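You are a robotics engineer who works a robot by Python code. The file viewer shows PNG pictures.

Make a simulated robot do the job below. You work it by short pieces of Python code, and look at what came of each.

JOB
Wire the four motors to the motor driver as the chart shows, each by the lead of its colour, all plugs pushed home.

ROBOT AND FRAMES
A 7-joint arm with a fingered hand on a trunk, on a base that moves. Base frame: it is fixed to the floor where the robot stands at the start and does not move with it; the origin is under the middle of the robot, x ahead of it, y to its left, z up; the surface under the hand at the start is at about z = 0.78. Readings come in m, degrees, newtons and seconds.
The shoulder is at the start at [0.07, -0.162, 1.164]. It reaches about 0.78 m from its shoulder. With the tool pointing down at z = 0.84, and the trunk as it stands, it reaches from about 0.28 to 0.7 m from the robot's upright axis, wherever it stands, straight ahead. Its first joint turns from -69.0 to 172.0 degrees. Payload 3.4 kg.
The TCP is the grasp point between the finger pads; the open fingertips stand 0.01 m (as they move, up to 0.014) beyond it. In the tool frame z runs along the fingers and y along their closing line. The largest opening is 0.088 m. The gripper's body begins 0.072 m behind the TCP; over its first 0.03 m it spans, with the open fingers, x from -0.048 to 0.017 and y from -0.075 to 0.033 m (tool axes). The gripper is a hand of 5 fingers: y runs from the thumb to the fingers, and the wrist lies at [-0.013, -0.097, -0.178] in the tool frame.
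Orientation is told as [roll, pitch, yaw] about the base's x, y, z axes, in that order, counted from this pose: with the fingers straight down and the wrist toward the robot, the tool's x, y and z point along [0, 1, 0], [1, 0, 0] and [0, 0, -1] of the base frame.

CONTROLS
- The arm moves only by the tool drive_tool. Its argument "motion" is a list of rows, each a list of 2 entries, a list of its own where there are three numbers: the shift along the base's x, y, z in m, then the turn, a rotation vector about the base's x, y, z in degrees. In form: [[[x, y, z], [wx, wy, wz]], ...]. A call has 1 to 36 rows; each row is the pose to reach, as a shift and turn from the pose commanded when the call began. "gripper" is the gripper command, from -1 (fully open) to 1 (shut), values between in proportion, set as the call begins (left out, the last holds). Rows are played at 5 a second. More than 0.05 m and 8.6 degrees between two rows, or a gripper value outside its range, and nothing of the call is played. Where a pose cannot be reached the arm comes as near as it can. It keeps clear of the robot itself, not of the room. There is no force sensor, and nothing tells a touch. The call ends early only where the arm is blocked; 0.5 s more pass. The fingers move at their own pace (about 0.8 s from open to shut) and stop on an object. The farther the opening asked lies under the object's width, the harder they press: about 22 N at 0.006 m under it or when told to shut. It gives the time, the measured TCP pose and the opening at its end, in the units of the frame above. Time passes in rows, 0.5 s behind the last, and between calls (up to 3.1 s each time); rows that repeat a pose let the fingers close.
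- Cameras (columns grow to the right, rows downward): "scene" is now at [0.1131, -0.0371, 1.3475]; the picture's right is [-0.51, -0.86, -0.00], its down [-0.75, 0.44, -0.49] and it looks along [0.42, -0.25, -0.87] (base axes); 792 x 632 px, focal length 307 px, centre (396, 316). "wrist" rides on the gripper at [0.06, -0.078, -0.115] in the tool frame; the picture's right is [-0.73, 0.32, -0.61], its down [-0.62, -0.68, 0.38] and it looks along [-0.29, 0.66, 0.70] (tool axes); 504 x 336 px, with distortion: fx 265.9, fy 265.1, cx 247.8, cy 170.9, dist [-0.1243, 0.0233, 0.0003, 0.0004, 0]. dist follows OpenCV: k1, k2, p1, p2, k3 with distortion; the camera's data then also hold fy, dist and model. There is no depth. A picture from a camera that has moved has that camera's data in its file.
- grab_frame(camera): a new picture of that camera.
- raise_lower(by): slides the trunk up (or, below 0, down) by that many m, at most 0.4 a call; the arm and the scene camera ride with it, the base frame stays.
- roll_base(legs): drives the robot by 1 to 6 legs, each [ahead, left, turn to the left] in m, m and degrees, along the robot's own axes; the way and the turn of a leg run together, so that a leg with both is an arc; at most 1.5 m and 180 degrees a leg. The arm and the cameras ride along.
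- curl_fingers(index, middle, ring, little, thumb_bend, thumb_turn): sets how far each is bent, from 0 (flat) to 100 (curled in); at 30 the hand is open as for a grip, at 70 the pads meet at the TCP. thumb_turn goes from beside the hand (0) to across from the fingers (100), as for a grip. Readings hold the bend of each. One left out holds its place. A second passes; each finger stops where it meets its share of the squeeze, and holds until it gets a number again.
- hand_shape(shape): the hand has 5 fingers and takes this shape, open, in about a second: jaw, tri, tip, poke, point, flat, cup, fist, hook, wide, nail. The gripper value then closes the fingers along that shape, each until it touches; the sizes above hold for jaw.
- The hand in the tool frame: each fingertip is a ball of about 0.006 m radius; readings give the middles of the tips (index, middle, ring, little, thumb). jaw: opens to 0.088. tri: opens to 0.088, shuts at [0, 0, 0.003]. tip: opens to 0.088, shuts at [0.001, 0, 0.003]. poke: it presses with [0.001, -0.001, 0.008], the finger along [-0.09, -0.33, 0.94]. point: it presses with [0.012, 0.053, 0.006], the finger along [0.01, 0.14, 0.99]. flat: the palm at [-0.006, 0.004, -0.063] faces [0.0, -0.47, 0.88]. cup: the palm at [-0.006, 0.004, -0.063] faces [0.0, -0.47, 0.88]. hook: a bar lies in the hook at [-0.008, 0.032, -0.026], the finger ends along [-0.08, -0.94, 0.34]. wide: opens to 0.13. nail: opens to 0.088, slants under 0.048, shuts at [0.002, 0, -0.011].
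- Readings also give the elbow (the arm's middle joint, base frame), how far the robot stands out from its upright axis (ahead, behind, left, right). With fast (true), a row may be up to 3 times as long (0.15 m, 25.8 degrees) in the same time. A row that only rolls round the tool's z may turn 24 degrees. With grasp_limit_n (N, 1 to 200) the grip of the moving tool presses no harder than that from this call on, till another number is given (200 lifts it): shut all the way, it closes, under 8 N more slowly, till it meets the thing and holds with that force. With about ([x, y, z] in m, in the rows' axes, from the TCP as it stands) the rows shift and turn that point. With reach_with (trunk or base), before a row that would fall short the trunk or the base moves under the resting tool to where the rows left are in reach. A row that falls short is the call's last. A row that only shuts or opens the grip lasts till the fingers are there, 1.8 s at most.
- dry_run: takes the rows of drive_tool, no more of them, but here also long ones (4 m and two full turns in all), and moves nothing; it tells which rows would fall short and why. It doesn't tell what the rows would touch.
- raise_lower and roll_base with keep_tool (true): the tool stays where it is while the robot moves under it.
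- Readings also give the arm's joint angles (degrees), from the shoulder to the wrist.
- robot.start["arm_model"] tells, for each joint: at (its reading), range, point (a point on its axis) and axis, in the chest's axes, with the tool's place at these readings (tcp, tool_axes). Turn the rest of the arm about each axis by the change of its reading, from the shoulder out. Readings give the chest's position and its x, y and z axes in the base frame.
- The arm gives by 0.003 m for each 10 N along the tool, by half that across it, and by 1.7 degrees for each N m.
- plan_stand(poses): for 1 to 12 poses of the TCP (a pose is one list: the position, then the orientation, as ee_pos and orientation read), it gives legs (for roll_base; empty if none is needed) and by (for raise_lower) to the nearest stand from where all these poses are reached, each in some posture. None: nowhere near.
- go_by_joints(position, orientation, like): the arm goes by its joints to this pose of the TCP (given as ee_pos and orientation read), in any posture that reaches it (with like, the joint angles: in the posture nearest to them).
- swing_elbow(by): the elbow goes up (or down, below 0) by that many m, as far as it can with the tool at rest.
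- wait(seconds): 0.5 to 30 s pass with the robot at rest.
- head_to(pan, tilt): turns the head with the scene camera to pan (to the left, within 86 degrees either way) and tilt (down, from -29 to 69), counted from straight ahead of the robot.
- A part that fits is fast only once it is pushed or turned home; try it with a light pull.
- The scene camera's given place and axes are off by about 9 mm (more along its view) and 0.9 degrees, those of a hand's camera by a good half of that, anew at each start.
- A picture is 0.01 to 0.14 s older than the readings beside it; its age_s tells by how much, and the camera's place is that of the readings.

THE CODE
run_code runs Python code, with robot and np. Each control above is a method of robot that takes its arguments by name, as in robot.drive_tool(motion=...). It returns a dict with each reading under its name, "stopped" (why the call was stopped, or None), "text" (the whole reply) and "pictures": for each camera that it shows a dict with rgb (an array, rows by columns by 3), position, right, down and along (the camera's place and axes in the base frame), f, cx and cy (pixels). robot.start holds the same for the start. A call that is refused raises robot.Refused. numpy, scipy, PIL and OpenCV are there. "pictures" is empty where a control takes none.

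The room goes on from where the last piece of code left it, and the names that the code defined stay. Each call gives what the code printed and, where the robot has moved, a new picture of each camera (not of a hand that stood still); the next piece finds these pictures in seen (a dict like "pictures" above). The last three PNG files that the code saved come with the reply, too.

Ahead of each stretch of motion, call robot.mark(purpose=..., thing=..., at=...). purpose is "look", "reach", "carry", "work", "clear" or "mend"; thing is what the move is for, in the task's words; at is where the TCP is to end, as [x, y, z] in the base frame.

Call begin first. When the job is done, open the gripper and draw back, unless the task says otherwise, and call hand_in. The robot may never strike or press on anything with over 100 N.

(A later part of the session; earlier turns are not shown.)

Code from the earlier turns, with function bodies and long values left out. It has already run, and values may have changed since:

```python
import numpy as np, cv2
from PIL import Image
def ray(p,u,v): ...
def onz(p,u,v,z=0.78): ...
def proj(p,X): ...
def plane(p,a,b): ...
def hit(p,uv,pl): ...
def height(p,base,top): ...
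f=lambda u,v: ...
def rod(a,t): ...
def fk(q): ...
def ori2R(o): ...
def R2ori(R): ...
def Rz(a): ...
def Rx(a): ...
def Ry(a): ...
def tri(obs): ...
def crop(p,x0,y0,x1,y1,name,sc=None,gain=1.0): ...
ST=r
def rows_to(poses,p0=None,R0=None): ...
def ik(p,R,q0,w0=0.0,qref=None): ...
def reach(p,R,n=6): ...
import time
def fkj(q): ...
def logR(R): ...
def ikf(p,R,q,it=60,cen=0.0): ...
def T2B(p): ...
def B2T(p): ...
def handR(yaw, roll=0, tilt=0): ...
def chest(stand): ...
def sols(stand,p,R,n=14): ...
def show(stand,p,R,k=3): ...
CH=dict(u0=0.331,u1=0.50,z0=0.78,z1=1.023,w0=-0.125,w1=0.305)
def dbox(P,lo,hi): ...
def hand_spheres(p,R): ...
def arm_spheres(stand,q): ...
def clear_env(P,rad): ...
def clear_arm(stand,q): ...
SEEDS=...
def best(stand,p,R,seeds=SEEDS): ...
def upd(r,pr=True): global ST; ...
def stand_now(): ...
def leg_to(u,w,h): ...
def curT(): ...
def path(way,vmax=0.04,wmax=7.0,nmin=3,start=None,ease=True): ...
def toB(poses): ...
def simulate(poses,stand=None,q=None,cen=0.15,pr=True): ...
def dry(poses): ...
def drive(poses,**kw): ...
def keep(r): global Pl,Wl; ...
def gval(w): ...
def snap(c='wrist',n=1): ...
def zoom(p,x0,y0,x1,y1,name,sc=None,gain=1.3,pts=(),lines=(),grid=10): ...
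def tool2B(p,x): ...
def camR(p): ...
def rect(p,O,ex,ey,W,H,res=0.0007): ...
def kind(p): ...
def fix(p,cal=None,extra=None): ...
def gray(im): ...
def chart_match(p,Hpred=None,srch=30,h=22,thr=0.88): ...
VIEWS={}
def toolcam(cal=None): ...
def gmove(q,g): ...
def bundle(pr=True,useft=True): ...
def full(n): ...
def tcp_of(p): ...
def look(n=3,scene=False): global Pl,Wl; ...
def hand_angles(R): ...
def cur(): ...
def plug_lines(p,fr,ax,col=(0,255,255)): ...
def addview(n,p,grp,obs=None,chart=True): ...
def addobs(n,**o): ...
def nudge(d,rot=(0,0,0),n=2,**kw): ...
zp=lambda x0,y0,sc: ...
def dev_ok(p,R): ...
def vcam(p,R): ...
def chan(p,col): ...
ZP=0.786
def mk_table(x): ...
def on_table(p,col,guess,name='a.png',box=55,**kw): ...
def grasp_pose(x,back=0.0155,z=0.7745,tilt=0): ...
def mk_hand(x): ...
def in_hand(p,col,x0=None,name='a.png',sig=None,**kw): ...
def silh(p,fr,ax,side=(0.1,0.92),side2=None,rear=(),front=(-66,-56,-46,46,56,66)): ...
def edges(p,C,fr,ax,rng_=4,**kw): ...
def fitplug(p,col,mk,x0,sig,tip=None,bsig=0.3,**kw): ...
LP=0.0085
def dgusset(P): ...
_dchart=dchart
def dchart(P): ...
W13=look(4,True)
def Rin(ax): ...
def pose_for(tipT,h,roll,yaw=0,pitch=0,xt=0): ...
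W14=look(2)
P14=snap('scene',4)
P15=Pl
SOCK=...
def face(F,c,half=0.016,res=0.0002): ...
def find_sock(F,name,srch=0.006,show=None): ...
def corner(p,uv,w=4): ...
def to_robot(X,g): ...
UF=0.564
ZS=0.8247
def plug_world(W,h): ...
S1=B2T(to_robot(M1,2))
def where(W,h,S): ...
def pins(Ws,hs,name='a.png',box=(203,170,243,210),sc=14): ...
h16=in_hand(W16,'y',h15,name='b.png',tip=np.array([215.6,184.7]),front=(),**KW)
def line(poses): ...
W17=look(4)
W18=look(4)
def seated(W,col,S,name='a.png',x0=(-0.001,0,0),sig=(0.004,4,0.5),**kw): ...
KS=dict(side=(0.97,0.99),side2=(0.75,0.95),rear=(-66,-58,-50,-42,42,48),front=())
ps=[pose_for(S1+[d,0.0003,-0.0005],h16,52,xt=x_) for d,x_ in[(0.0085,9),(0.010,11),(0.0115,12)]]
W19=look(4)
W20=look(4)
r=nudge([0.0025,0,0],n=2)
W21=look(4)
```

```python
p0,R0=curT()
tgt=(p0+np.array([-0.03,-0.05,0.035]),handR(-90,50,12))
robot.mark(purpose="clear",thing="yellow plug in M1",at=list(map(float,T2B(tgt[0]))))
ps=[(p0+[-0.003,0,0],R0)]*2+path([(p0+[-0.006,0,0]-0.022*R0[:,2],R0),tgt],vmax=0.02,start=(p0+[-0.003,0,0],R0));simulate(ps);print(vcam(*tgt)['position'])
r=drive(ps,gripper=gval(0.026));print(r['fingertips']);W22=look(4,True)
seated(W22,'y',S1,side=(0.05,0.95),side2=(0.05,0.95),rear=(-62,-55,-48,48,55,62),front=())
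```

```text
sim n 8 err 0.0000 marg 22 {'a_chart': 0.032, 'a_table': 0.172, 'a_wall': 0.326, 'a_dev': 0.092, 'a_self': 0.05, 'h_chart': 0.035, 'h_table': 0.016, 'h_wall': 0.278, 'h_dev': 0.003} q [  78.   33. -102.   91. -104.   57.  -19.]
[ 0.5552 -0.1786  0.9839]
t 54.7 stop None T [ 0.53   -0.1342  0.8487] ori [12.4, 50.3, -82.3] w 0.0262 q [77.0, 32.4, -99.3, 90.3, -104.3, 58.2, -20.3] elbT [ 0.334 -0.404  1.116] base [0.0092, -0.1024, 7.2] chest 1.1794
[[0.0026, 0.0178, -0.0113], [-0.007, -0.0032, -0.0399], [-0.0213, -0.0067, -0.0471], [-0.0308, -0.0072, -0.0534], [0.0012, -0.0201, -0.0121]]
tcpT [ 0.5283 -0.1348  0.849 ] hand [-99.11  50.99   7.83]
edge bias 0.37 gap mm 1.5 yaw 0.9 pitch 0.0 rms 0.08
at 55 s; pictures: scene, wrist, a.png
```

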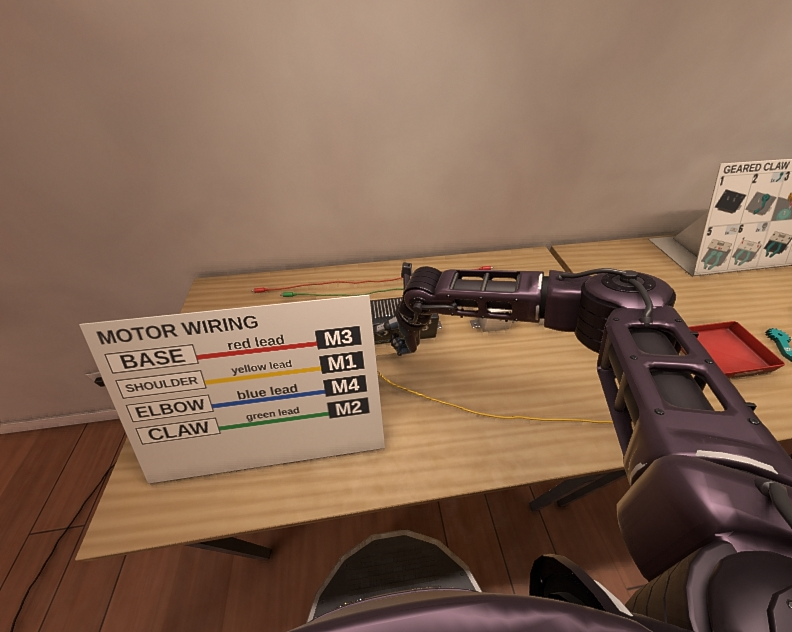

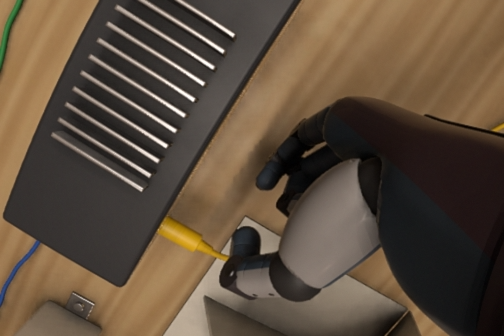

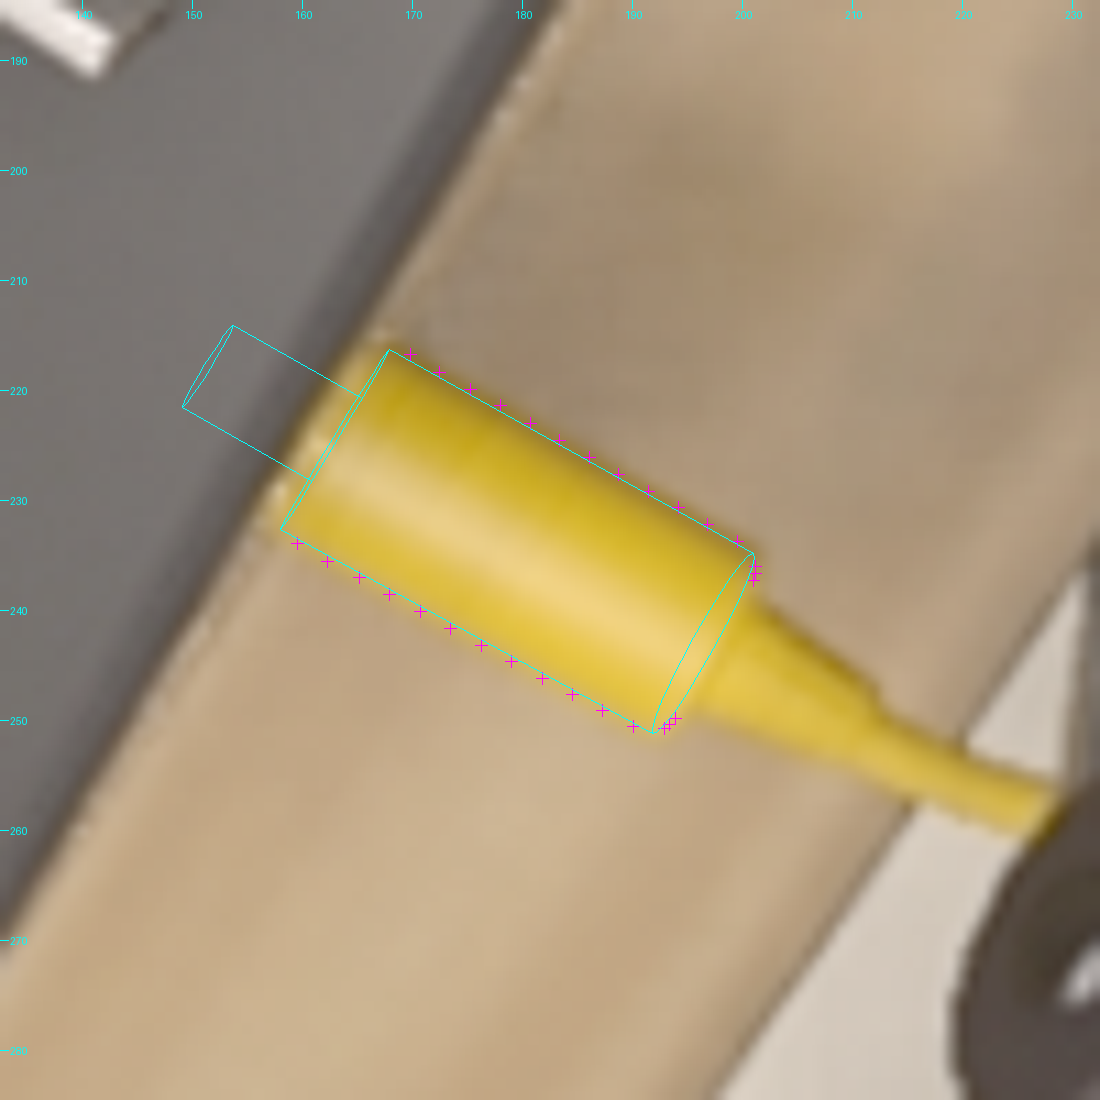

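```python
W22=snap('wrist',8)
zoom(W22,148,205,180,240,'a.png',gain=1.0,grid=5)
F=fix(W22)
for uv in[(38,243),(20,268),(3,298)]:print('blue',B2T(onz(F,*uv,0.7818)))
print('motor',B2T(onz(F,50,300,0.853)),B2T(onz(F,103,329,0.78)))
F=fix(P14);print('yR then',B2T(onz(F,683,414,ZP)))
F=fix(P15)
for uv in[(480,438),(530,448),(600,438),(655,425)]:print('ycable',B2T(onz(F,*uv,0.782)))
F=fix(Pl)
for uv in[(400,388),(480,413),(540,420),(608,422)]:print('ycable now',B2T(onz(F,*uv,0.782)))
F=fix(W13);zoom(W13,260,200,504,336,'b.png',gain=2.0,grid=20)
```

```text
blue [0.6498 0.0106 0.7818]
blue [0.6564 0.0465 0.7818]
blue [0.661  0.0914 0.7818]
motor [ 0.598 -0.023  0.853] [0.5617 0.0644 0.78  ]
yR then [ 0.2994 -0.7219  0.786 ]
ycable [ 0.3127 -0.2981  0.782 ]
ycable [ 0.2811 -0.3862  0.782 ]
ycable [ 0.2797 -0.529   0.782 ]
ycable [ 0.2879 -0.6527  0.782 ]
ycable now [ 0.4404 -0.1602  0.782 ]
ycable now [ 0.3614 -0.3139  0.782 ]
ycable now [ 0.33   -0.4291  0.782 ]
ycable now [ 0.3068 -0.5627  0.782 ]
at 55 s; pictures: a.png, b.png
```

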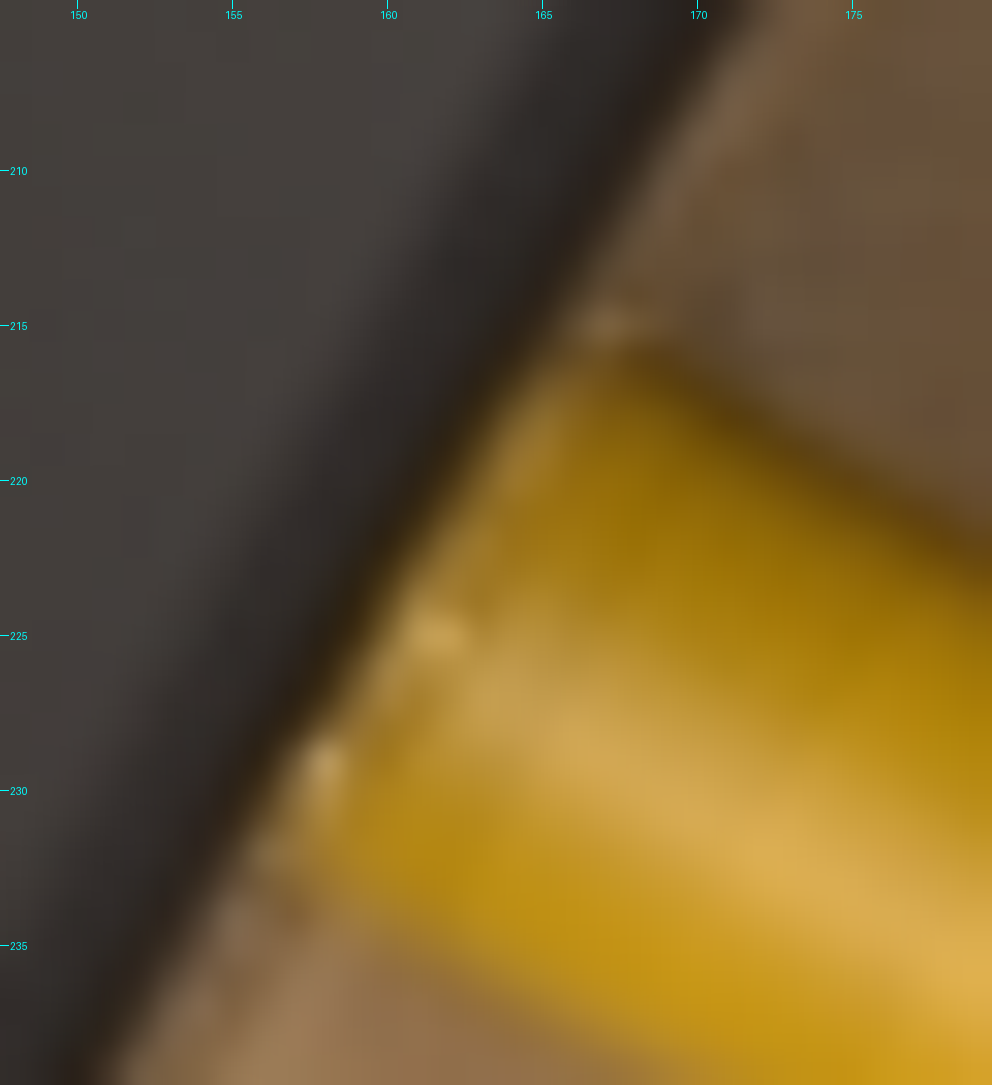

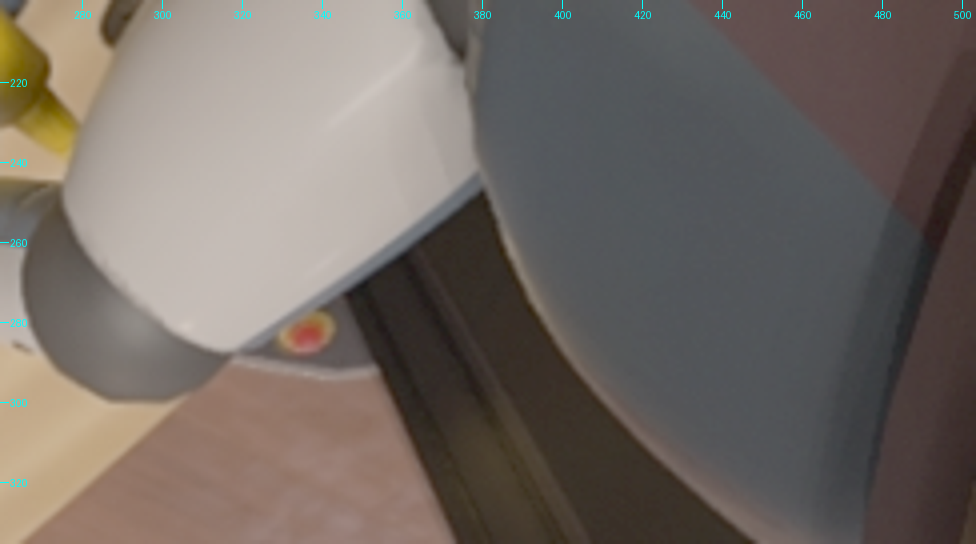

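```python
F=full('W6');sh=[];uv,mv,X=find_sock(F,'SH',0.008,sh);print(uv,mv,X);VIEWS['W6']['obs']['SH']=uv
for uv in[(74.9,156.7),(40,207),(8,268)]:print(B2T(hit(F,uv,(T2B([0,1.,0]),-0.0273))))
im,_=face(F,[UF,0.097,0.83],0.045,0.0002);Image.fromarray(im).resize((700,700)).save('a.png')
def dgusset(P):
    out=[]
    for w in(-0.027,0.221):
        a=np.array([0.503,0.78]);n=np.array([0.955,0.296]);Q=P[:,[0,2]]
        d1=(Q-a)@n;d2=(Q-np.array([CH['u0'],CH['z0']]))@np.array([-0.866,0.5]);d=np.maximum(np.maximum(d1,d2),0)
        out.append(np.hypot(d,P[:,1]-w))
    return np.minimum(*out)
def dchart(P): return np.minimum(_dchart(P),dgusset(P))
hN=np.array([0.0025,-0.0037,-0.0107,0.017,-3,3])
SHs=np.array([UF,0.097,ZS])
for ro in (50,60,70,80,90):
  for xt in (-5,0,5):
    a=dev_ok(*pose_for(SHs-[0.008,0,0],hN,ro,xt=xt));b=dev_ok(*pose_for(SHs+[LP+0.004,0,0],hN,ro,xt=xt));print(ro,xt,'chart',a['chart'],'table',a['table'],'dev',b['dev'])
```

```text
[ 16.9474 223.7607] 0.9683892726898193 [0.5665 0.1032 0.8221]
[ 0.5019 -0.0273  0.7813]
[ 0.4854 -0.0273  0.8506]
[ 0.4667 -0.0273  0.9068]
50 -5 chart 0.043 table 0.016 dev 0.003
50 0 chart 0.03 table 0.016 dev 0.004
50 5 chart 0.018 table 0.016 dev 0.004
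60 -5 chart 0.046 table 0.014 dev 0.001
60 0 chart 0.038 table 0.014 dev 0.003
60 5 chart 0.025 table 0.014 dev 0.004
70 -5 chart 0.04 table 0.01 dev 0.0
70 0 chart 0.035 table 0.01 dev 0.002
70 5 chart 0.025 table 0.01 dev 0.004
80 -5 chart 0.032 table 0.004 dev 0.0
80 0 chart 0.024 table 0.004 dev 0.002
80 5 chart 0.015 table 0.005 dev 0.004
90 -5 chart 0.023 table -0.0 dev -0.001
90 0 chart 0.015 table -0.0 dev 0.002
90 5 chart 0.008 table -0.0 dev 0.004
at 55 s; pictures: a.png
```

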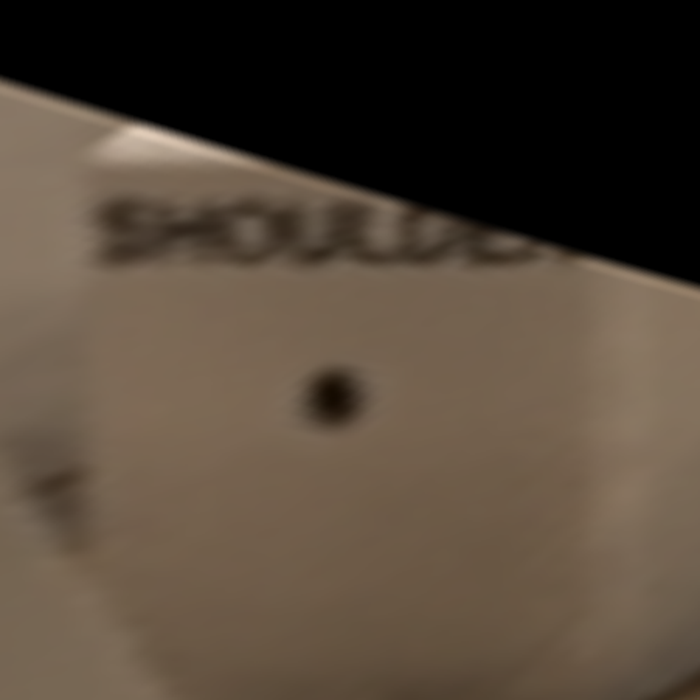

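```python
SOCK['SH']=[UF,0.099,ZS];SHs=np.array(SOCK['SH'])
LEGS=np.array([[0.289,-0.68],[0.29,-0.77],[0.283,0.318]])
def legclear(st): return np.linalg.norm(LEGS-np.array(st[:2]),axis=1).min()-0.261-0.03
def simq(poses,st,q,cen): return simulate(poses,st,q,cen=cen,pr=False)
p0,R0=curT();q0=np.array(ST['joint angles']);s0=stand_now()
def ride(p,R,s_from,s_to):
    c0,R0_=chest(s_from);c1,R1=chest(s_to);return c1+R1@R0_.T@(p-c0),R1@R0_.T@R
GY=grasp_pose([0.297,-0.675,-92],back=0.017,tilt=10)
res=[];t0=time.time()
for u in (0.0,0.06,0.12):
  for w in (-0.28,-0.36,-0.44):
    for h in (30,45,60):
        st=(u,w,h,1.179)
        if legclear(st)<0:continue
        bS=best(st,*pose_for(SHs,hN,60),seeds=SEEDS[:1]);
        if bS[1] is None:continue
        bG=best(st,*GY,seeds=[[13,98,-69,99,-70,68,27],[40,60,-70,100,-120,60,60],[0,60,-30,100,-30,60,30]])
        res.append((min(bS[0],bG[0]),st,bS,bG))
res.sort(key=lambda a:-a[0])
for a in res[:12]:print(round(a[0],1),a[1],a[2][1].round(0),'chart %.3f'%a[2][2]['chart'],round(a[3][0]),None if a[3][1] is None else a[3][1].round(0))
print(time.time()-t0)
```

```text
20.2 (0.12, -0.28, 60, 1.179) [  64.   50.  -90.   94. -112.   48.   19.] chart 0.034 38 [ -27.   83. -109.  101. -119.  -20.   82.]
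16.5 (0.12, -0.28, 45, 1.179) [  69.   29.  -95.   82. -107.   49.   11.] chart 0.027 34 [-25.  96. -91. 110. -48.   9.   4.]
15.5 (0.12, -0.36, 60, 1.179) [  68.   36.  -92.   74. -103.   48.   11.] chart 0.026 27 [-28.  88. -96. 117. -82.  -6.  47.]
8.0 (0.06, -0.28, 60, 1.179) [  64.   51.  -88.   83. -100.   47.    1.] chart 0.013 37 [ -29.   88. -102.   96.   31.   23.  -66.]
7.5 (0.12, -0.28, 30, 1.179) [  70.    7.  -97.   66. -100.   51.   -1.] chart 0.013 29 [-18. 101. -75. 115. -89.  32.  41.]
6.6 (0.12, -0.36, 45, 1.179) [ 70.  12. -94.  56. -97.  50.  -1.] chart 0.011 20 [ -15.   97.  -89.  124. -107.   19.   69.]
1.7 (0.06, -0.28, 45, 1.179) [ 69.  29. -92.  69. -96.  49.  -6.] chart 0.003 40 [-25.  99. -84. 104. -40.  21.  -1.]
-0.0 (0.06, -0.36, 60, 1.179) [ 68.  35. -90.  60. -92.  48.  -8.] chart -0.000 32 [-24.  94. -94. 112.   3.  10. -35.]
-0.8 (0.12, -0.44, 60, 1.179) [ 70.  17. -90.  41. -91.  49.  -9.] chart -0.001 15 [-25.  90. -85. 129.  29. -12. -57.]
-10.9 (0.0, -0.28, 60, 1.179) [ 65.  49. -87.  67. -88.  48. -18.] chart -0.018 43 [ -23.   91. -102.   88.   13.   32.  -47.]
-12.9 (0.06, -0.28, 30, 1.179) [ 70.   4. -93.  47. -90.  52. -20.] chart -0.022 36 [-20. 101. -63. 108. -76.  42.  30.]
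-16.2 (0.06, -0.36, 45, 1.179) [ 70.   8. -90.  34. -86.  52. -24.] chart -0.027 27 [-19. 100. -77. 117. -76.  25.  41.]
0.9526112079620361
at 55 s; pictures: none, as the robot has not moved
```

```python
def merge(*ws):
    o={}
    for w in ws:
        for k,v in w.items():o[k]=min(o.get(k,9),v)
    return {k:round(float(v),3) for k,v in o.items() if k in('a_chart','a_table','a_self','h_chart','h_dev','a_dev','a_wall','h_wall')}
def sim_keep(p,R,sa,sb,q,cen=0.1):
    ws=[];m=99;e=0
    for t in np.linspace(0.1,1,10):
        q,e1,m1,w=simq([(p,R)],tuple(np.array(sa)+(np.array(sb)-np.array(sa))*t),q,cen);ws.append(w);m=min(m,m1);e=max(e,e1)
    return q,e,m,merge(*ws)
PG=(GY[0]+[0.0,0.01,0.07],GY[1])
for st in[(0.13,-0.28,50,1.179),(0.13,-0.26,55,1.179)]:
 for I in[([0.45,-0.52,0.87],handR(70,0,10)),([0.40,-0.54,0.85],handR(40,0,10)),([0.42,-0.52,0.85],handR(100,0,20))]:
  for cen in(0.02,0.12):
    a=path([([0.48,-0.25,0.88],handR(-40,25,10)),I]);q,e,m,w=simq(a,s0,q0,cen);out=[(round(e,3),round(m))]
    q,e,m,w2=sim_keep(*I,s0,st,q,cen);out.append((round(e,3),round(m),q.round(0)))
    b=path([(np.array([0.36,-0.62,0.86]),handR(130,0,10)),PG,GY],start=(np.array(I[0]),I[1]));q,e,m,w3=simq(b,st,q,cen);out.append((round(e,3),round(m),q.round(0)))
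    print(st[:3],I[0],cen,out,merge(w,w2,w3)['a_self'])
```

```text
(0.13, -0.28, 50) [0.45, -0.52, 0.87] 0.02 [(np.float64(0.435), 0), (np.float64(0.594), 0, array([ -47.,   37.,   94.,    5.,  -58.,   81., -172.])), (np.float64(0.76), 0, array([113.,  89., 122., 108.,  31.,   7., -73.]))] 0.072
(0.13, -0.28, 50) [0.45, -0.52, 0.87] 0.12 [(np.float64(0.422), 0), (np.float64(0.589), 0, array([ -47.,   37.,   92.,    5.,  -57.,   81., -172.])), (np.float64(1.126), 0, array([-66., 147.,  78.,   2.,  61.,  81., 172.]))] 0.05
(0.13, -0.28, 50) [0.4, -0.54, 0.85] 0.02 [(np.float64(0.249), 0), (np.float64(0.243), 0, array([ -56.,   -3.,   87.,  111.,  -83.,   81., -172.])), (np.float64(0.778), 0, array([112.,  89., 124., 108.,  31.,   7., -73.]))] 0.011
(0.13, -0.28, 50) [0.4, -0.54, 0.85] 0.12 [(np.float64(0.245), 0), (np.float64(0.235), 0, array([ -57.,   -4.,   85.,  113.,  -84.,   81., -172.])), (np.float64(1.126), 0, array([-66., 147.,  78.,   2.,  61.,  81., 172.]))] 0.009
(0.13, -0.28, 50) [0.42, -0.52, 0.85] 0.02 [(np.float64(0.575), 0), (np.float64(0.618), 0, array([ -48.,   48.,   57.,   19.,   -9.,   81., -172.])), (np.float64(0.814), 0, array([103.,  88., 131., 108.,  33.,   7., -75.]))] 0.073
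(0.13, -0.28, 50) [0.42, -0.52, 0.85] 0.12 [(np.float64(0.571), 0), (np.float64(0.605), 0, array([ -29.,   25.,   93.,   44.,  -30.,   81., -172.])), (np.float64(0.735), 0, array([130.,  89., 106., 108.,  27.,   7., -69.]))] 0.069
(0.13, -0.26, 55) [0.45, -0.52, 0.87] 0.02 [(np.float64(0.435), 0), (np.float64(0.583), 0, array([ -51.,   37.,  101.,    2.,  -56.,   81., -172.])), (np.float64(0.795), 0, array([111.,  95., 120., 101.,  39.,  13., -81.]))] 0.073
(0.13, -0.26, 55) [0.45, -0.52, 0.87] 0.12 [(np.float64(0.422), 0), (np.float64(0.566), 0, array([ -51.,   36.,   99.,    2.,  -54.,   81., -172.])), (np.float64(0.773), 0, array([131.,  95.,  97., 101.,  47.,  15., -88.]))] 0.056
(0.13, -0.26, 55) [0.4, -0.54, 0.85] 0.02 [(np.float64(0.249), 0), (np.float64(0.289), 0, array([ -55.,   -2.,   95.,   94.,  -77.,   81., -172.])), (np.float64(0.793), 0, array([113.,  95., 117., 101.,  40.,  14., -82.]))] 0.014
(0.13, -0.26, 55) [0.4, -0.54, 0.85] 0.12 [(np.float64(0.245), 0), (np.float64(0.275), 0, array([ -56.,   -3.,   93.,   98.,  -79.,   81., -172.])), (np.float64(0.783), 0, array([131.,  95.,  97., 101.,  47.,  15., -88.]))] 0.011
(0.13, -0.26, 55) [0.42, -0.52, 0.85] 0.02 [(np.float64(0.575), 0), (np.float64(0.637), 0, array([ -47.,   37.,   78.,    8.,  -19.,   81., -172.])), (np.float64(0.824), 0, array([115.,  95., 114., 101.,  41.,  14., -83.]))] 0.073
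(0.13, -0.26, 55) [0.42, -0.52, 0.85] 0.12 [(np.float64(0.571), 0), (np.float64(0.682), 0, array([ -39.,   43.,   96.,    2.,  -31.,   81., -172.])), (np.float64(0.777), 0, array([131.,  95.,  97., 101.,  47.,  15., -88.]))] 0.073
at 55 s; pictures: none, as the robot has not moved
```

```python
for st in[(0.13,-0.28,50,1.179),(0.13,-0.28,45,1.179)]:
 for I in[([0.42,-0.52,0.85],handR(-110,20,10)),([0.40,-0.56,0.84],handR(-130,10,10)),([0.36,-0.60,0.84],handR(-150,5,10))]:
  for cen in(0.02,0.12):
    a=path([([0.47,-0.25,0.87],handR(-95,40,10)),I]);q,e,m,w=simq(a,s0,q0,cen);out=[(round(float(e),3),round(m),q.round(0))]
    q,e,m,w2=sim_keep(*I,s0,st,q,cen);out.append((round(float(e),3),round(m),q.round(0)))
    b=path([PG,GY],start=(np.array(I[0]),I[1]));q,e,m,w3=simq(b,st,q,cen);out.append((round(float(e),3),round(m),q.round(0)))
    print(st[:3],I[0],cen,out,merge(w,w2,w3)['a_self'])
for cen in(0.02,0.12):
    a=path([([0.47,-0.25,0.87],handR(-95,40,10)),([0.38,-0.5,0.87],handR(-135,15,10)),PG,GY]);simulate(a,cen=cen)
```

```text
(0.13, -0.28, 50) [0.42, -0.52, 0.85] 0.02 [(0.0, 7, array([  85.,   75., -111.,  100., -115.,   73.,  -32.])), (0.033, 0, array([  59.,  133., -137.,  144., -155.,   58.,   23.])), (0.03, 0, array([  26.,   92., -147.,  108.,   -0.,    6.,  -43.]))] 0.076
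(0.13, -0.28, 50) [0.42, -0.52, 0.85] 0.12 [(0.0, 6, array([  80.,   75., -105.,  100., -116.,   74.,  -33.])), (0.033, 0, array([  47.,  125., -134.,  144., -162.,   54.,   36.])), (0.031, 0, array([ -40.,   91.,  -85.,  108., -155.,   -7.,  113.]))] 0.076
(0.13, -0.28, 50) [0.4, -0.56, 0.84] 0.02 [(0.001, 0, array([  89.,   69., -121.,   92., -111.,   81.,  -16.])), (0.017, 0, array([  46.,  121., -132.,  143., -143.,   57.,   45.])), (0.016, 0, array([  26.,   92., -147.,  108.,    1.,    6.,  -45.]))] 0.076
(0.13, -0.28, 50) [0.4, -0.56, 0.84] 0.12 [(0.001, 0, array([  89.,   70., -120.,   92., -111.,   81.,  -16.])), (0.019, 0, array([  16.,  112., -114.,  143., -153.,   47.,   65.])), (0.0, 2, array([ -40.,   91.,  -85.,  108., -155.,   -7.,  113.]))] 0.076
(0.13, -0.28, 50) [0.36, -0.6, 0.84] 0.02 [(0.003, 0, array([  99.,   67., -137.,   85.,  -99.,   81.,   -6.])), (0.041, 0, array([  41.,  121., -134.,  136., -130.,   45.,   50.])), (0.017, 0, array([  26.,   92., -147.,  108.,    1.,    6.,  -45.]))] 0.076
(0.13, -0.28, 50) [0.36, -0.6, 0.84] 0.12 [(0.008, 0, array([  97.,   68., -134.,   85., -100.,   81.,   -6.])), (0.043, 0, array([  10.,  111., -116.,  136., -142.,   32.,   71.])), (0.0, 9, array([ -40.,   91.,  -85.,  108., -155.,   -7.,  113.]))] 0.076
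(0.13, -0.28, 45) [0.42, -0.52, 0.85] 0.02 [(0.0, 7, array([  85.,   75., -111.,  100., -115.,   73.,  -32.])), (0.046, 0, array([  55.,  126., -131.,  144., -154.,   61.,   26.])), (0.045, 0, array([  24.,   97., -136.,  111.,  -72.,   13.,   25.]))] 0.076
(0.13, -0.28, 45) [0.42, -0.52, 0.85] 0.12 [(0.0, 6, array([  80.,   75., -105.,  100., -116.,   74.,  -33.])), (0.047, 0, array([  34.,  118., -121.,  144., -162.,   56.,   42.])), (0.045, 0, array([-18.,  95., -99., 111., -55.,   8.,  10.]))] 0.076
(0.13, -0.28, 45) [0.4, -0.56, 0.84] 0.02 [(0.001, 0, array([  89.,   69., -121.,   92., -111.,   81.,  -16.])), (0.021, 0, array([  44.,  117., -125.,  144., -141.,   61.,   44.])), (0.0, 0, array([  11.,   96., -125.,  111.,  -67.,   11.,   20.]))] 0.076
(0.13, -0.28, 45) [0.4, -0.56, 0.84] 0.12 [(0.001, 0, array([  89.,   70., -120.,   92., -111.,   81.,  -16.])), (0.02, 0, array([   9.,  111., -101.,  144., -148.,   51.,   61.])), (0.0, 0, array([-18.,  95., -99., 111., -54.,   8.,  10.]))] 0.076
(0.13, -0.28, 45) [0.36, -0.6, 0.84] 0.02 [(0.003, 0, array([  99.,   67., -137.,   85.,  -99.,   81.,   -6.])), (0.044, 0, array([  38.,  118., -125.,  137., -128.,   50.,   49.])), (0.0, 7, array([  15.,   96., -129.,  111.,  -68.,   11.,   22.]))] 0.076
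(0.13, -0.28, 45) [0.36, -0.6, 0.84] 0.12 [(0.008, 0, array([  97.,   68., -134.,   85., -100.,   81.,   -6.])), (0.044, 0, array([   5.,  111., -104.,  137., -136.,   37.,   66.])), (0.0, 7, array([-18.,  95., -99., 111., -54.,   8.,  10.]))] 0.076
sim n 21 err 0.0256 marg 0 {'a_chart': 0.051, 'a_table': 0.117, 'a_wall': 0.38, 'a_dev': 0.143, 'a_self': 0.076, 'h_chart': 0.061, 'h_table': -0.002, 'h_wall': 0.327, 'h_dev': 0.035} q [  77.   60. -135.   51.  -72.   78.   -7.]
sim n 21 err 0.0241 marg 0 {'a_chart': 0.051, 'a_table': 0.117, 'a_wall': 0.38, 'a_dev': 0.143, 'a_self': 0.076, 'h_chart': 0.061, 'h_table': -0.002, 'h_wall': 0.327, 'h_dev': 0.035} q [  72.   62. -124.   51.  -79.   81.   -7.]
at 55 s; pictures: none, as the robot has not moved
```

```python
res=[]
for u in (0.0,0.06,0.12):
  for w in (-0.10,-0.16,-0.22,-0.28):
    for h in (0,10,20,30):
      for z in(1.179,1.26):
        st=(u,w,h,z);b=best(st,*GY,seeds=[[60,70,-120,70,-72,70,-7]]);b2=best(st,*PG,seeds=[[60,70,-120,70,-72,70,-7]])
        if b[1] is not None:res.append((min(b[0],b2[0]),st,b[1]))
for a in sorted(res,key=lambda a:abs(a[1][0])+abs(a[1][1]+.1)+a[1][2]/200+abs(a[1][3]-1.179)):
    if a[0]>12:print(round(a[0]),a[1],a[2].round(0))
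```

```text
20 (0.0, -0.1, 30, 1.179) [  0.  88. -87.  51. -46.  61. -22.]
21 (0.06, -0.1, 20, 1.179) [ 10.  93. -84.  69. -68.  60.  -8.]
17 (0.12, -0.1, 10, 1.179) [ 17.  93. -82.  80. -84.  64.   1.]
23 (0.0, -0.16, 30, 1.179) [  6.  94. -86.  72. -58.  57.  -5.]
32 (0.06, -0.1, 30, 1.179) [ -6.  92. -93.  65. -38.  47. -25.]
21 (0.06, -0.16, 20, 1.179) [ 12.  96. -82.  86. -76.  60.   8.]
31 (0.12, -0.1, 20, 1.179) [ 11.  96. -96.  78. -65.  48.  -8.]
16 (0.12, -0.16, 10, 1.179) [ 16.  95. -79.  95. -90.  65.  16.]
21 (0.06, -0.1, 20, 1.26) [ 10.  76. -87.  47. -65.  60. -14.]
18 (0.12, -0.1, 10, 1.26) [ 18.  78. -88.  62. -81.  60.  -3.]
23 (0.0, -0.22, 30, 1.179) [ 10.  97. -83.  87. -68.  57.  12.]
34 (0.06, -0.16, 30, 1.179) [  9.  98. -99.  83. -57.  45.  -4.]
37 (0.12, -0.1, 30, 1.179) [-12.  93. -98.  73. -28.  35. -32.]
19 (0.06, -0.22, 20, 1.179) [ 14.  96. -80.  99. -84.  62.  23.]
31 (0.12, -0.16, 20, 1.179) [ 14.  99. -95.  94. -78.  48.  11.]
13 (0.12, -0.22, 10, 1.179) [ 18.  94. -79. 107. -95.  68.  30.]
23 (0.0, -0.16, 30, 1.26) [  5.  78. -86.  52. -57.  58.  -9.]
28 (0.06, -0.1, 30, 1.26) [ -9.  74. -86.  41. -40.  53. -27.]
21 (0.06, -0.16, 20, 1.26) [ 13.  81. -86.  68. -75.  57.   5.]
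34 (0.12, -0.1, 20, 1.26) [  3.  80. -91.  59. -60.  47. -12.]
16 (0.12, -0.16, 10, 1.26) [ 20.  81. -88.  79. -90.  60.  14.]
32 (0.06, -0.22, 30, 1.179) [ 13. 100. -96.  97. -71.  46.  15.]
35 (0.12, -0.16, 30, 1.179) [ -8.  98. -96.  90. -51.  30.  -8.]
21 (0.0, -0.28, 30, 1.179) [ 14.  97. -81.  99. -77.  60.  27.]
26 (0.12, -0.22, 20, 1.179) [  7. 100. -85. 106. -87.  49.  27.]
15 (0.06, -0.28, 20, 1.179) [ 19.  94. -80. 109. -90.  66.  37.]
24 (0.0, -0.22, 30, 1.26) [ 10.  82. -85.  70. -68.  55.   8.]
36 (0.06, -0.16, 30, 1.26) [  0.  82. -92.  65. -53.  45.  -7.]
41 (0.12, -0.1, 30, 1.26) [-13.  77. -95.  53. -30.  40. -30.]
19 (0.06, -0.22, 20, 1.26) [ 17.  82. -87.  83. -84.  58.  21.]
33 (0.12, -0.16, 20, 1.26) [  8.  84. -92.  77. -75.  45.   8.]
13 (0.12, -0.22, 10, 1.26) [ 23.  81. -90.  91. -97.  62.  28.]
24 (0.06, -0.28, 30, 1.179) [ 17. 100. -93. 108. -82.  49.  32.]
28 (0.12, -0.22, 30, 1.179) [  3. 101. -98. 104. -75.  32.  19.]
15 (0.12, -0.28, 20, 1.179) [ 10.  98. -83. 117. -96.  54.  43.]
35 (0.06, -0.22, 30, 1.26) [  6.  85. -92.  81. -68.  43.  13.]
48 (0.12, -0.16, 30, 1.26) [ -7.  83. -94.  74. -50.  33.  -7.]
21 (0.0, -0.28, 30, 1.26) [ 15.  82. -86.  83. -77.  56.  24.]
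31 (0.12, -0.22, 20, 1.26) [ 12.  85. -92.  91. -87.  47.  26.]
15 (0.06, -0.28, 20, 1.26) [ 21.  81. -88.  93. -91.  60.  35.]
17 (0.12, -0.28, 30, 1.179) [ -1. 100. -89. 115. -90.  36.  41.]
32 (0.06, -0.28, 30, 1.26) [ 11.  85. -92.  93. -81.  45.  30.]
40 (0.12, -0.22, 30, 1.26) [ -2.  86. -94.  88. -72.  32.  18.]
26 (0.12, -0.28, 20, 1.26) [ 10.  83. -86. 101. -97.  52.  42.]
29 (0.12, -0.28, 30, 1.26) [ -3.  85. -87. 100. -90.  36.  39.]
at 55 s; pictures: none, as the robot has not moved
```

```python
for u in (0.12,0.16):
  for w in (-0.10,-0.16,-0.22):
    for h in (20,30,40):
        st=(u,w,h,1.179);b=best(st,*GY,seeds=[[10,90,-90,80,-72,50,-7]]);bS=best(st,*pose_for(SHs-[0.008,0,0],hN,60),seeds=SEEDS[:1])
        q,e,m,w2=sim_keep([0.42,-0.52,0.85],handR(-115,20,10),s0,st,np.array([85,75,-111,100,-115,73,-32.]),0.05)
        print(st,'grasp',round(b[0]),'SH',round(bS[0]),bS[1].round(0),'chart %.3f'%bS[2]['chart'],'elb',(fkj(bS[1])[2][3]@Rz(h).T+[u,w,1.179]).round(2),'keep',round(e,3),round(m))
```

```text
(0.12, -0.1, 20, 1.179) grasp 35 SH 8 [  67.   28.  -98.   99. -111.   52.    4.] chart 0.013 elb [ 0.53 -0.25  1.07] keep 0.0 6
(0.12, -0.1, 30, 1.179) grasp 46 SH 12 [  64.   41.  -94.  107. -115.   52.    9.] chart 0.019 elb [ 0.55 -0.25  1.07] keep 0.0 6
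(0.12, -0.1, 40, 1.179) grasp 35 SH 14 [  58.   54.  -89.  113. -119.   51.   13.] chart 0.024 elb [ 0.56 -0.25  1.07] keep 0.0 7
(0.12, -0.16, 20, 1.179) grasp 36 SH 7 [  69.   17.  -99.   88. -108.   52.    4.] chart 0.012 elb [ 0.53 -0.25  1.07] keep 0.0 5
(0.12, -0.16, 30, 1.179) grasp 49 SH 12 [  67.   30.  -97.   97. -112.   51.   11.] chart 0.021 elb [ 0.55 -0.25  1.07] keep 0.0 6
(0.12, -0.16, 40, 1.179) grasp 41 SH 16 [  64.   44.  -93.  104. -117.   51.   15.] chart 0.026 elb [ 0.57 -0.25  1.07] keep 0.0 6
(0.12, -0.22, 20, 1.179) grasp 33 SH 4 [  70.    5.  -99.   74. -103.   51.    0.] chart 0.007 elb [ 0.51 -0.25  1.07] keep 0.0 1
(0.12, -0.22, 30, 1.179) grasp 40 SH 10 [  70.   19.  -98.   84. -108.   51.    8.] chart 0.017 elb [ 0.54 -0.25  1.07] keep 0.0 1
(0.12, -0.22, 40, 1.179) grasp 44 SH 15 [  68.   33.  -96.   93. -112.   50.   15.] chart 0.025 elb [ 0.56 -0.25  1.07] keep 0.0 3
(0.16, -0.1, 20, 1.179) grasp 44 SH 16 [  66.   28.  -99.  107. -118.   54.   14.] chart 0.027 elb [ 0.57 -0.25  1.06] keep 0.0 6
(0.16, -0.1, 30, 1.179) grasp 46 SH 17 [  62.   40.  -95.  114. -123.   55.   19.] chart 0.028 elb [ 0.58 -0.25  1.06] keep 0.0 6
(0.16, -0.1, 40, 1.179) grasp 32 SH 17 [  55.   53.  -89.  120. -127.   55.   23.] chart 0.028 elb [ 0.6  -0.24  1.06] keep 0.0 7
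(0.16, -0.16, 20, 1.179) grasp 44 SH 16 [  69.   16. -101.   96. -115.   53.   15.] chart 0.027 elb [ 0.57 -0.25  1.06] keep 0.0 5
(0.16, -0.16, 30, 1.179) grasp 50 SH 17 [  67.   29.  -98.  104. -120.   53.   21.] chart 0.028 elb [ 0.59 -0.24  1.06] keep 0.0 6
(0.16, -0.16, 40, 1.179) grasp 38 SH 17 [  62.   42.  -94.  111. -124.   54.   25.] chart 0.028 elb [ 0.6  -0.24  1.06] keep 0.0 6
(0.16, -0.22, 20, 1.179) grasp 34 SH 13 [  69.    5. -101.   82. -110.   52.   11.] chart 0.022 elb [ 0.55 -0.25  1.07] keep 0.035 0
(0.16, -0.22, 30, 1.179) grasp 37 SH 17 [  69.   18. -100.   91. -114.   52.   19.] chart 0.028 elb [ 0.58 -0.25  1.07] keep 0.028 0
(0.16, -0.22, 40, 1.179) grasp 41 SH 17 [  67.   31.  -97.  100. -119.   52.   25.] chart 0.028 elb [ 0.6  -0.24  1.07] keep 0.004 0
at 55 s; pictures: none, as the robot has not moved
```

```python
zoom(W14,300,230,504,336,'a.png',gain=2.2,grid=20)
A=[];b=[]
for W,uvs in[(W13,[(347,272),(374,335)]),(W14,[(336,277),(357,335)])]:
    F=fix(W);x,y,h=W['st']['robot x, y, heading'];Rr=Rz(-h);o=Rr@(F['position']-[x,y,0])
    ds=[Rr@ray(F,*uv)[1] for uv in uvs];print(o,[(d[:2]/np.linalg.norm(d[:2])).round(3) for d in ds],[d[2].round(2) for d in ds])
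    d=sum(d[:2]/np.linalg.norm(d[:2]) for d in ds);n=np.array([-d[1],d[0]]);A.append(n);b.append(n@o[:2])
print('column edge in robot frame',np.linalg.solve(A,b))
```

```text
[ 0.5678 -0.1888  0.966 ] [array([-0.895,  0.446]), array([-0.893,  0.451])] [np.float64(-0.7), np.float64(-0.54)]
[ 0.3896 -0.1338  0.9671] [array([-0.873,  0.488]), array([-0.87 ,  0.493])] [np.float64(-0.7), np.float64(-0.56)]
column edge in robot frame [-0.1748  0.1838]
at 55 s; pictures: a.png
```

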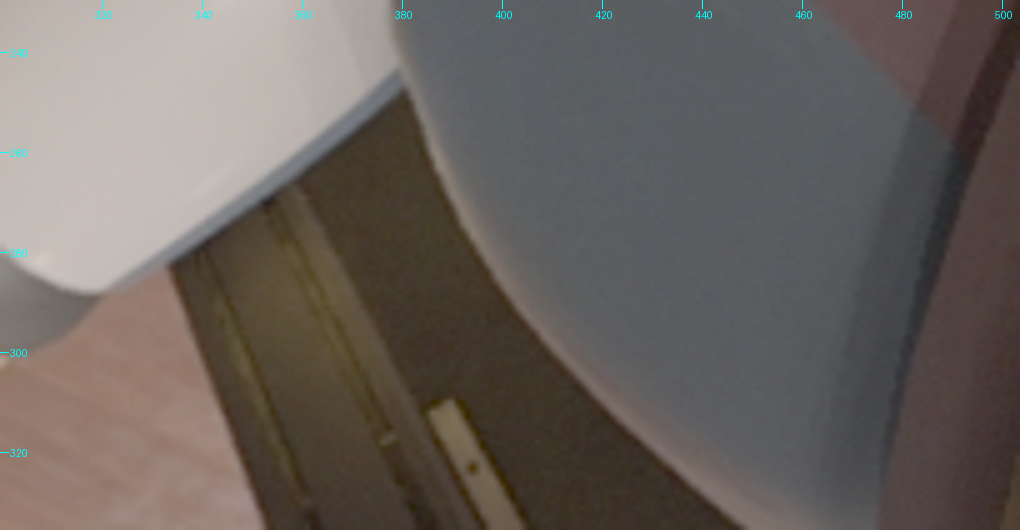

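```python
robot.mark(purpose="reach",thing="yellow lead's other plug",at=list(map(float,T2B(GY[0]))))
ps=path([([0.47,-0.27,0.865],handR(-97,40,10)),([0.41,-0.54,0.85],handR(-115,18,10))],vmax=0.045);simulate(ps,cen=0.05);t=dry(ps)
if 'short' not in t.split('\n')[0]:
    drive(ps)
    r=upd(robot.roll_base(legs=[leg_to(0.15,-0.14,33)],keep_tool=True));print(stand_now())
    r=upd(robot.head_to(pan=-62,tilt=58));W23=look(2,True);P23=Pl
```

```text
sim n 12 err 0.0000 marg 6 {'a_chart': 0.053, 'a_table': 0.208, 'a_wall': 0.381, 'a_dev': 0.146, 'a_self': 0.076, 'h_chart': 0.063, 'h_table': 0.055, 'h_wall': 0.327, 'h_dev': 0.035} q [  82.   76. -108.   99. -115.   75.  -30.]
dry: every row is in reach
t 57.7 stop None T [ 0.4101 -0.5399  0.8499] ori [10.0, 17.9, -107.7] w 0.0262 q [79.7, 75.9, -105.4, 98.9, -116.2, 76.2, -29.1] elbT [ 0.162 -0.559  1.154] base [0.0093, -0.1024, 7.2] chest 1.1829
t 63.0 stop None T [ 0.412  -0.5363  0.8501] ori [9.9, 17.8, -107.2] w 0.0262 q [73.5, 144.4, -126.2, 129.7, -134.5, 58.1, -23.9] elbT [ 0.21  -0.526  1.233] base [0.1616, -0.1149, 40.3] chest 1.1814
(np.float64(0.14907051297209462), np.float64(-0.13875529597906006), 32.9, np.float64(1.1814))
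t 64.7 stop None T [ 0.4118 -0.5366  0.85  ] ori [9.9, 17.8, -107.2] w 0.0262 q [73.5, 144.4, -126.2, 129.7, -134.5, 58.1, -23.9] elbT [ 0.21  -0.526  1.233] base [0.1615, -0.1149, 40.3] chest 1.1814
tcpT [ 0.4109 -0.5382  0.85  ] hand [-117.53   18.03    9.44]
at 65 s; pictures: scene, wrist
```

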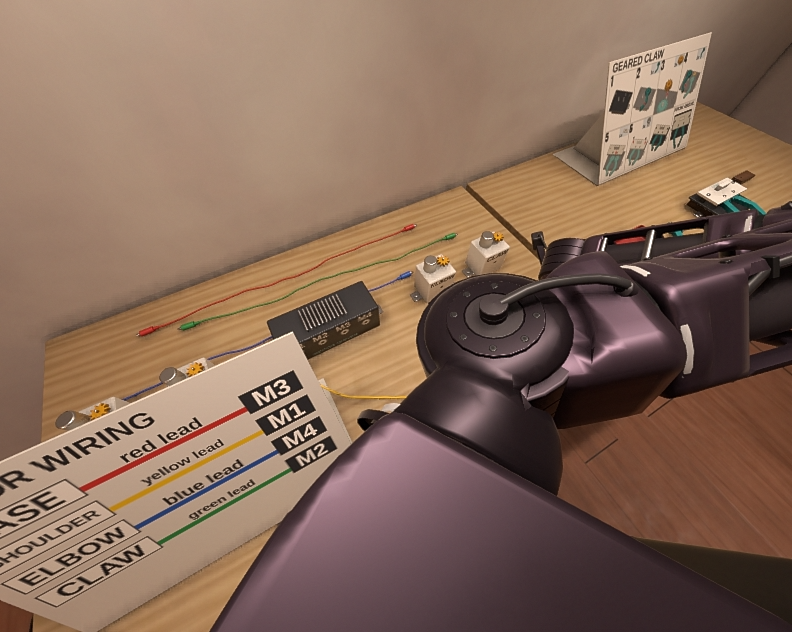

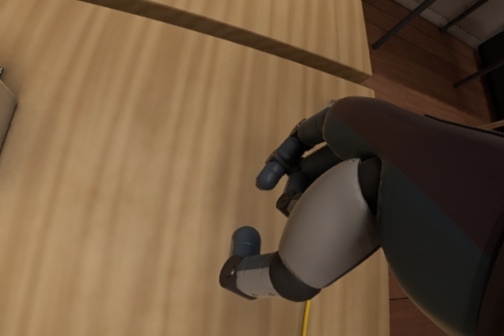

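```python
addview('P23',P23,3);print(len(VIEWS['P23']['obs']))
F=fix(W23);print([B2T(onz(F,*uv,0.782)).round(3) for uv in[(307,305),(304,335)]],B2T(onz(F,200,30,0.78)),B2T(onz(F,370,88,0.78)))
zoom(P23,40,300,300,440,'a.png',sc=5)
ps=path([([0.315,-0.665,0.835],handR(-178,0,10))],vmax=0.035);simulate(ps,cen=0.02);t=dry(ps)
if 'short' not in t.split('\n')[0]:
    r=drive(ps,gripper=gval(0.024));W24=look(4)
```

```text
69
[array([ 0.326, -0.476,  0.782]), array([ 0.328, -0.453,  0.782])] [ 0.4449 -0.7153  0.78  ] [ 0.2367 -0.7147  0.78  ]
sim n 12 err 0.0000 marg 5 {'a_chart': 0.199, 'a_table': 0.178, 'a_wall': 0.44, 'a_dev': 0.163, 'a_self': 0.089, 'h_chart': 0.339, 'h_table': 0.059, 'h_wall': 0.419, 'h_dev': 0.142} q [  55.  121. -135.   93.  -82.   52.   -3.]
dry: every row is in reach
t 68.1 stop None T [ 0.3157 -0.6621  0.8354] ori [9.8, 0.2, -170.4] w 0.0244 q [66.9, 128.4, -133.9, 93.5, -91.3, 63.5, -2.6] elbT [ 0.292 -0.538  1.232] base [0.1615, -0.1149, 40.3] chest 1.1833
tcpT [ 0.3164 -0.6644  0.8342] hand [-177.78    0.09    9.78]
at 68 s; pictures: scene, wrist, a.png
```

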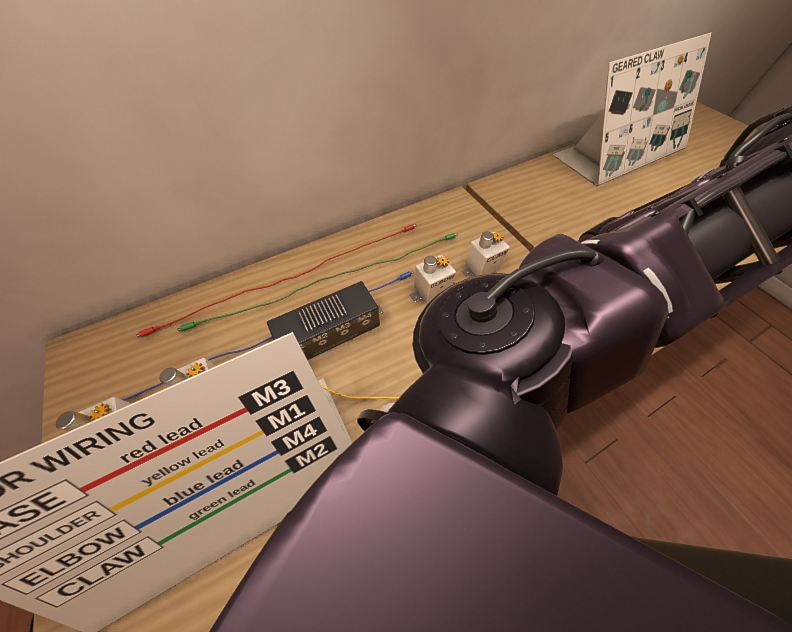

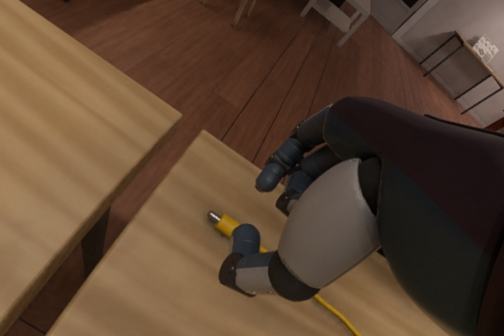

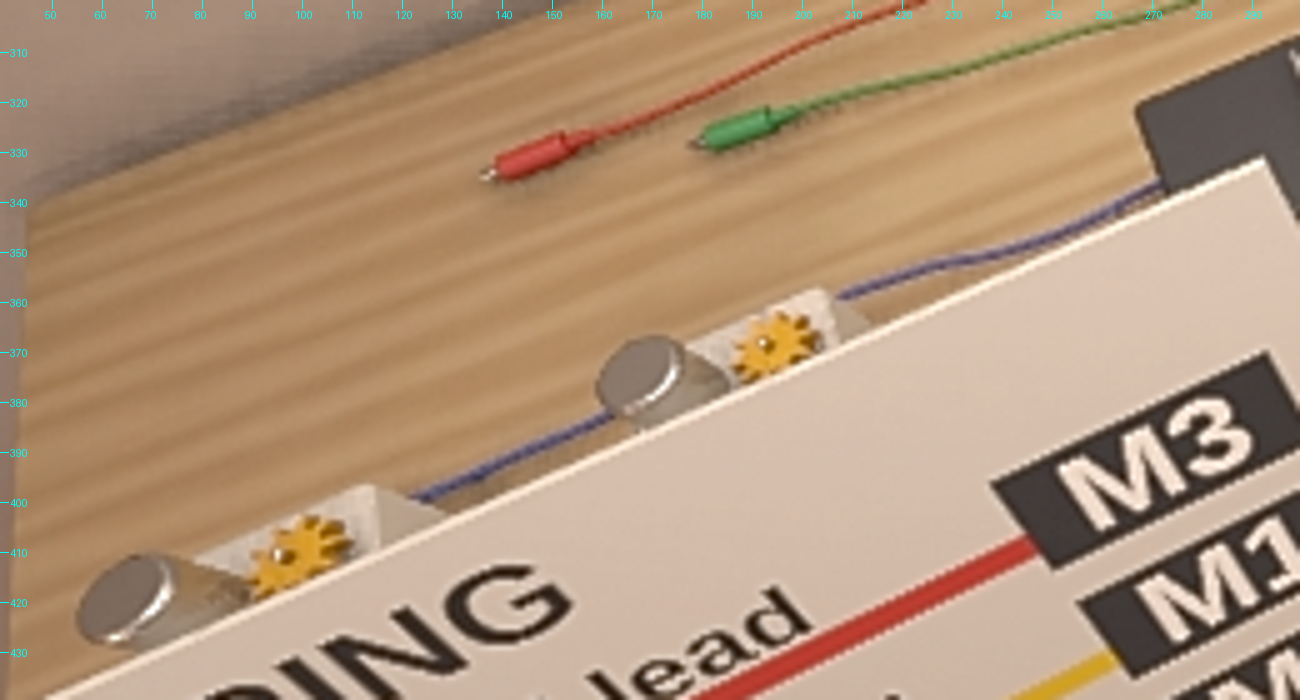

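```python
F=fix(W24);g=B2T(onz(F,220,222,ZP));print(g,B2T(onz(F,268,253,0.783)))
x=on_table(W24,'y',[g[0],g[1],-92],side=(0.05,0.45),side2=(0.05,0.6),box=40)
```

```text
[ 0.3023 -0.6647  0.786 ] [ 0.3007 -0.6205  0.783 ]
edge bias 0.47 plug [  0.3015  -0.6658 -91.3851] rms 0.13 28
at 68 s; pictures: a.png
```

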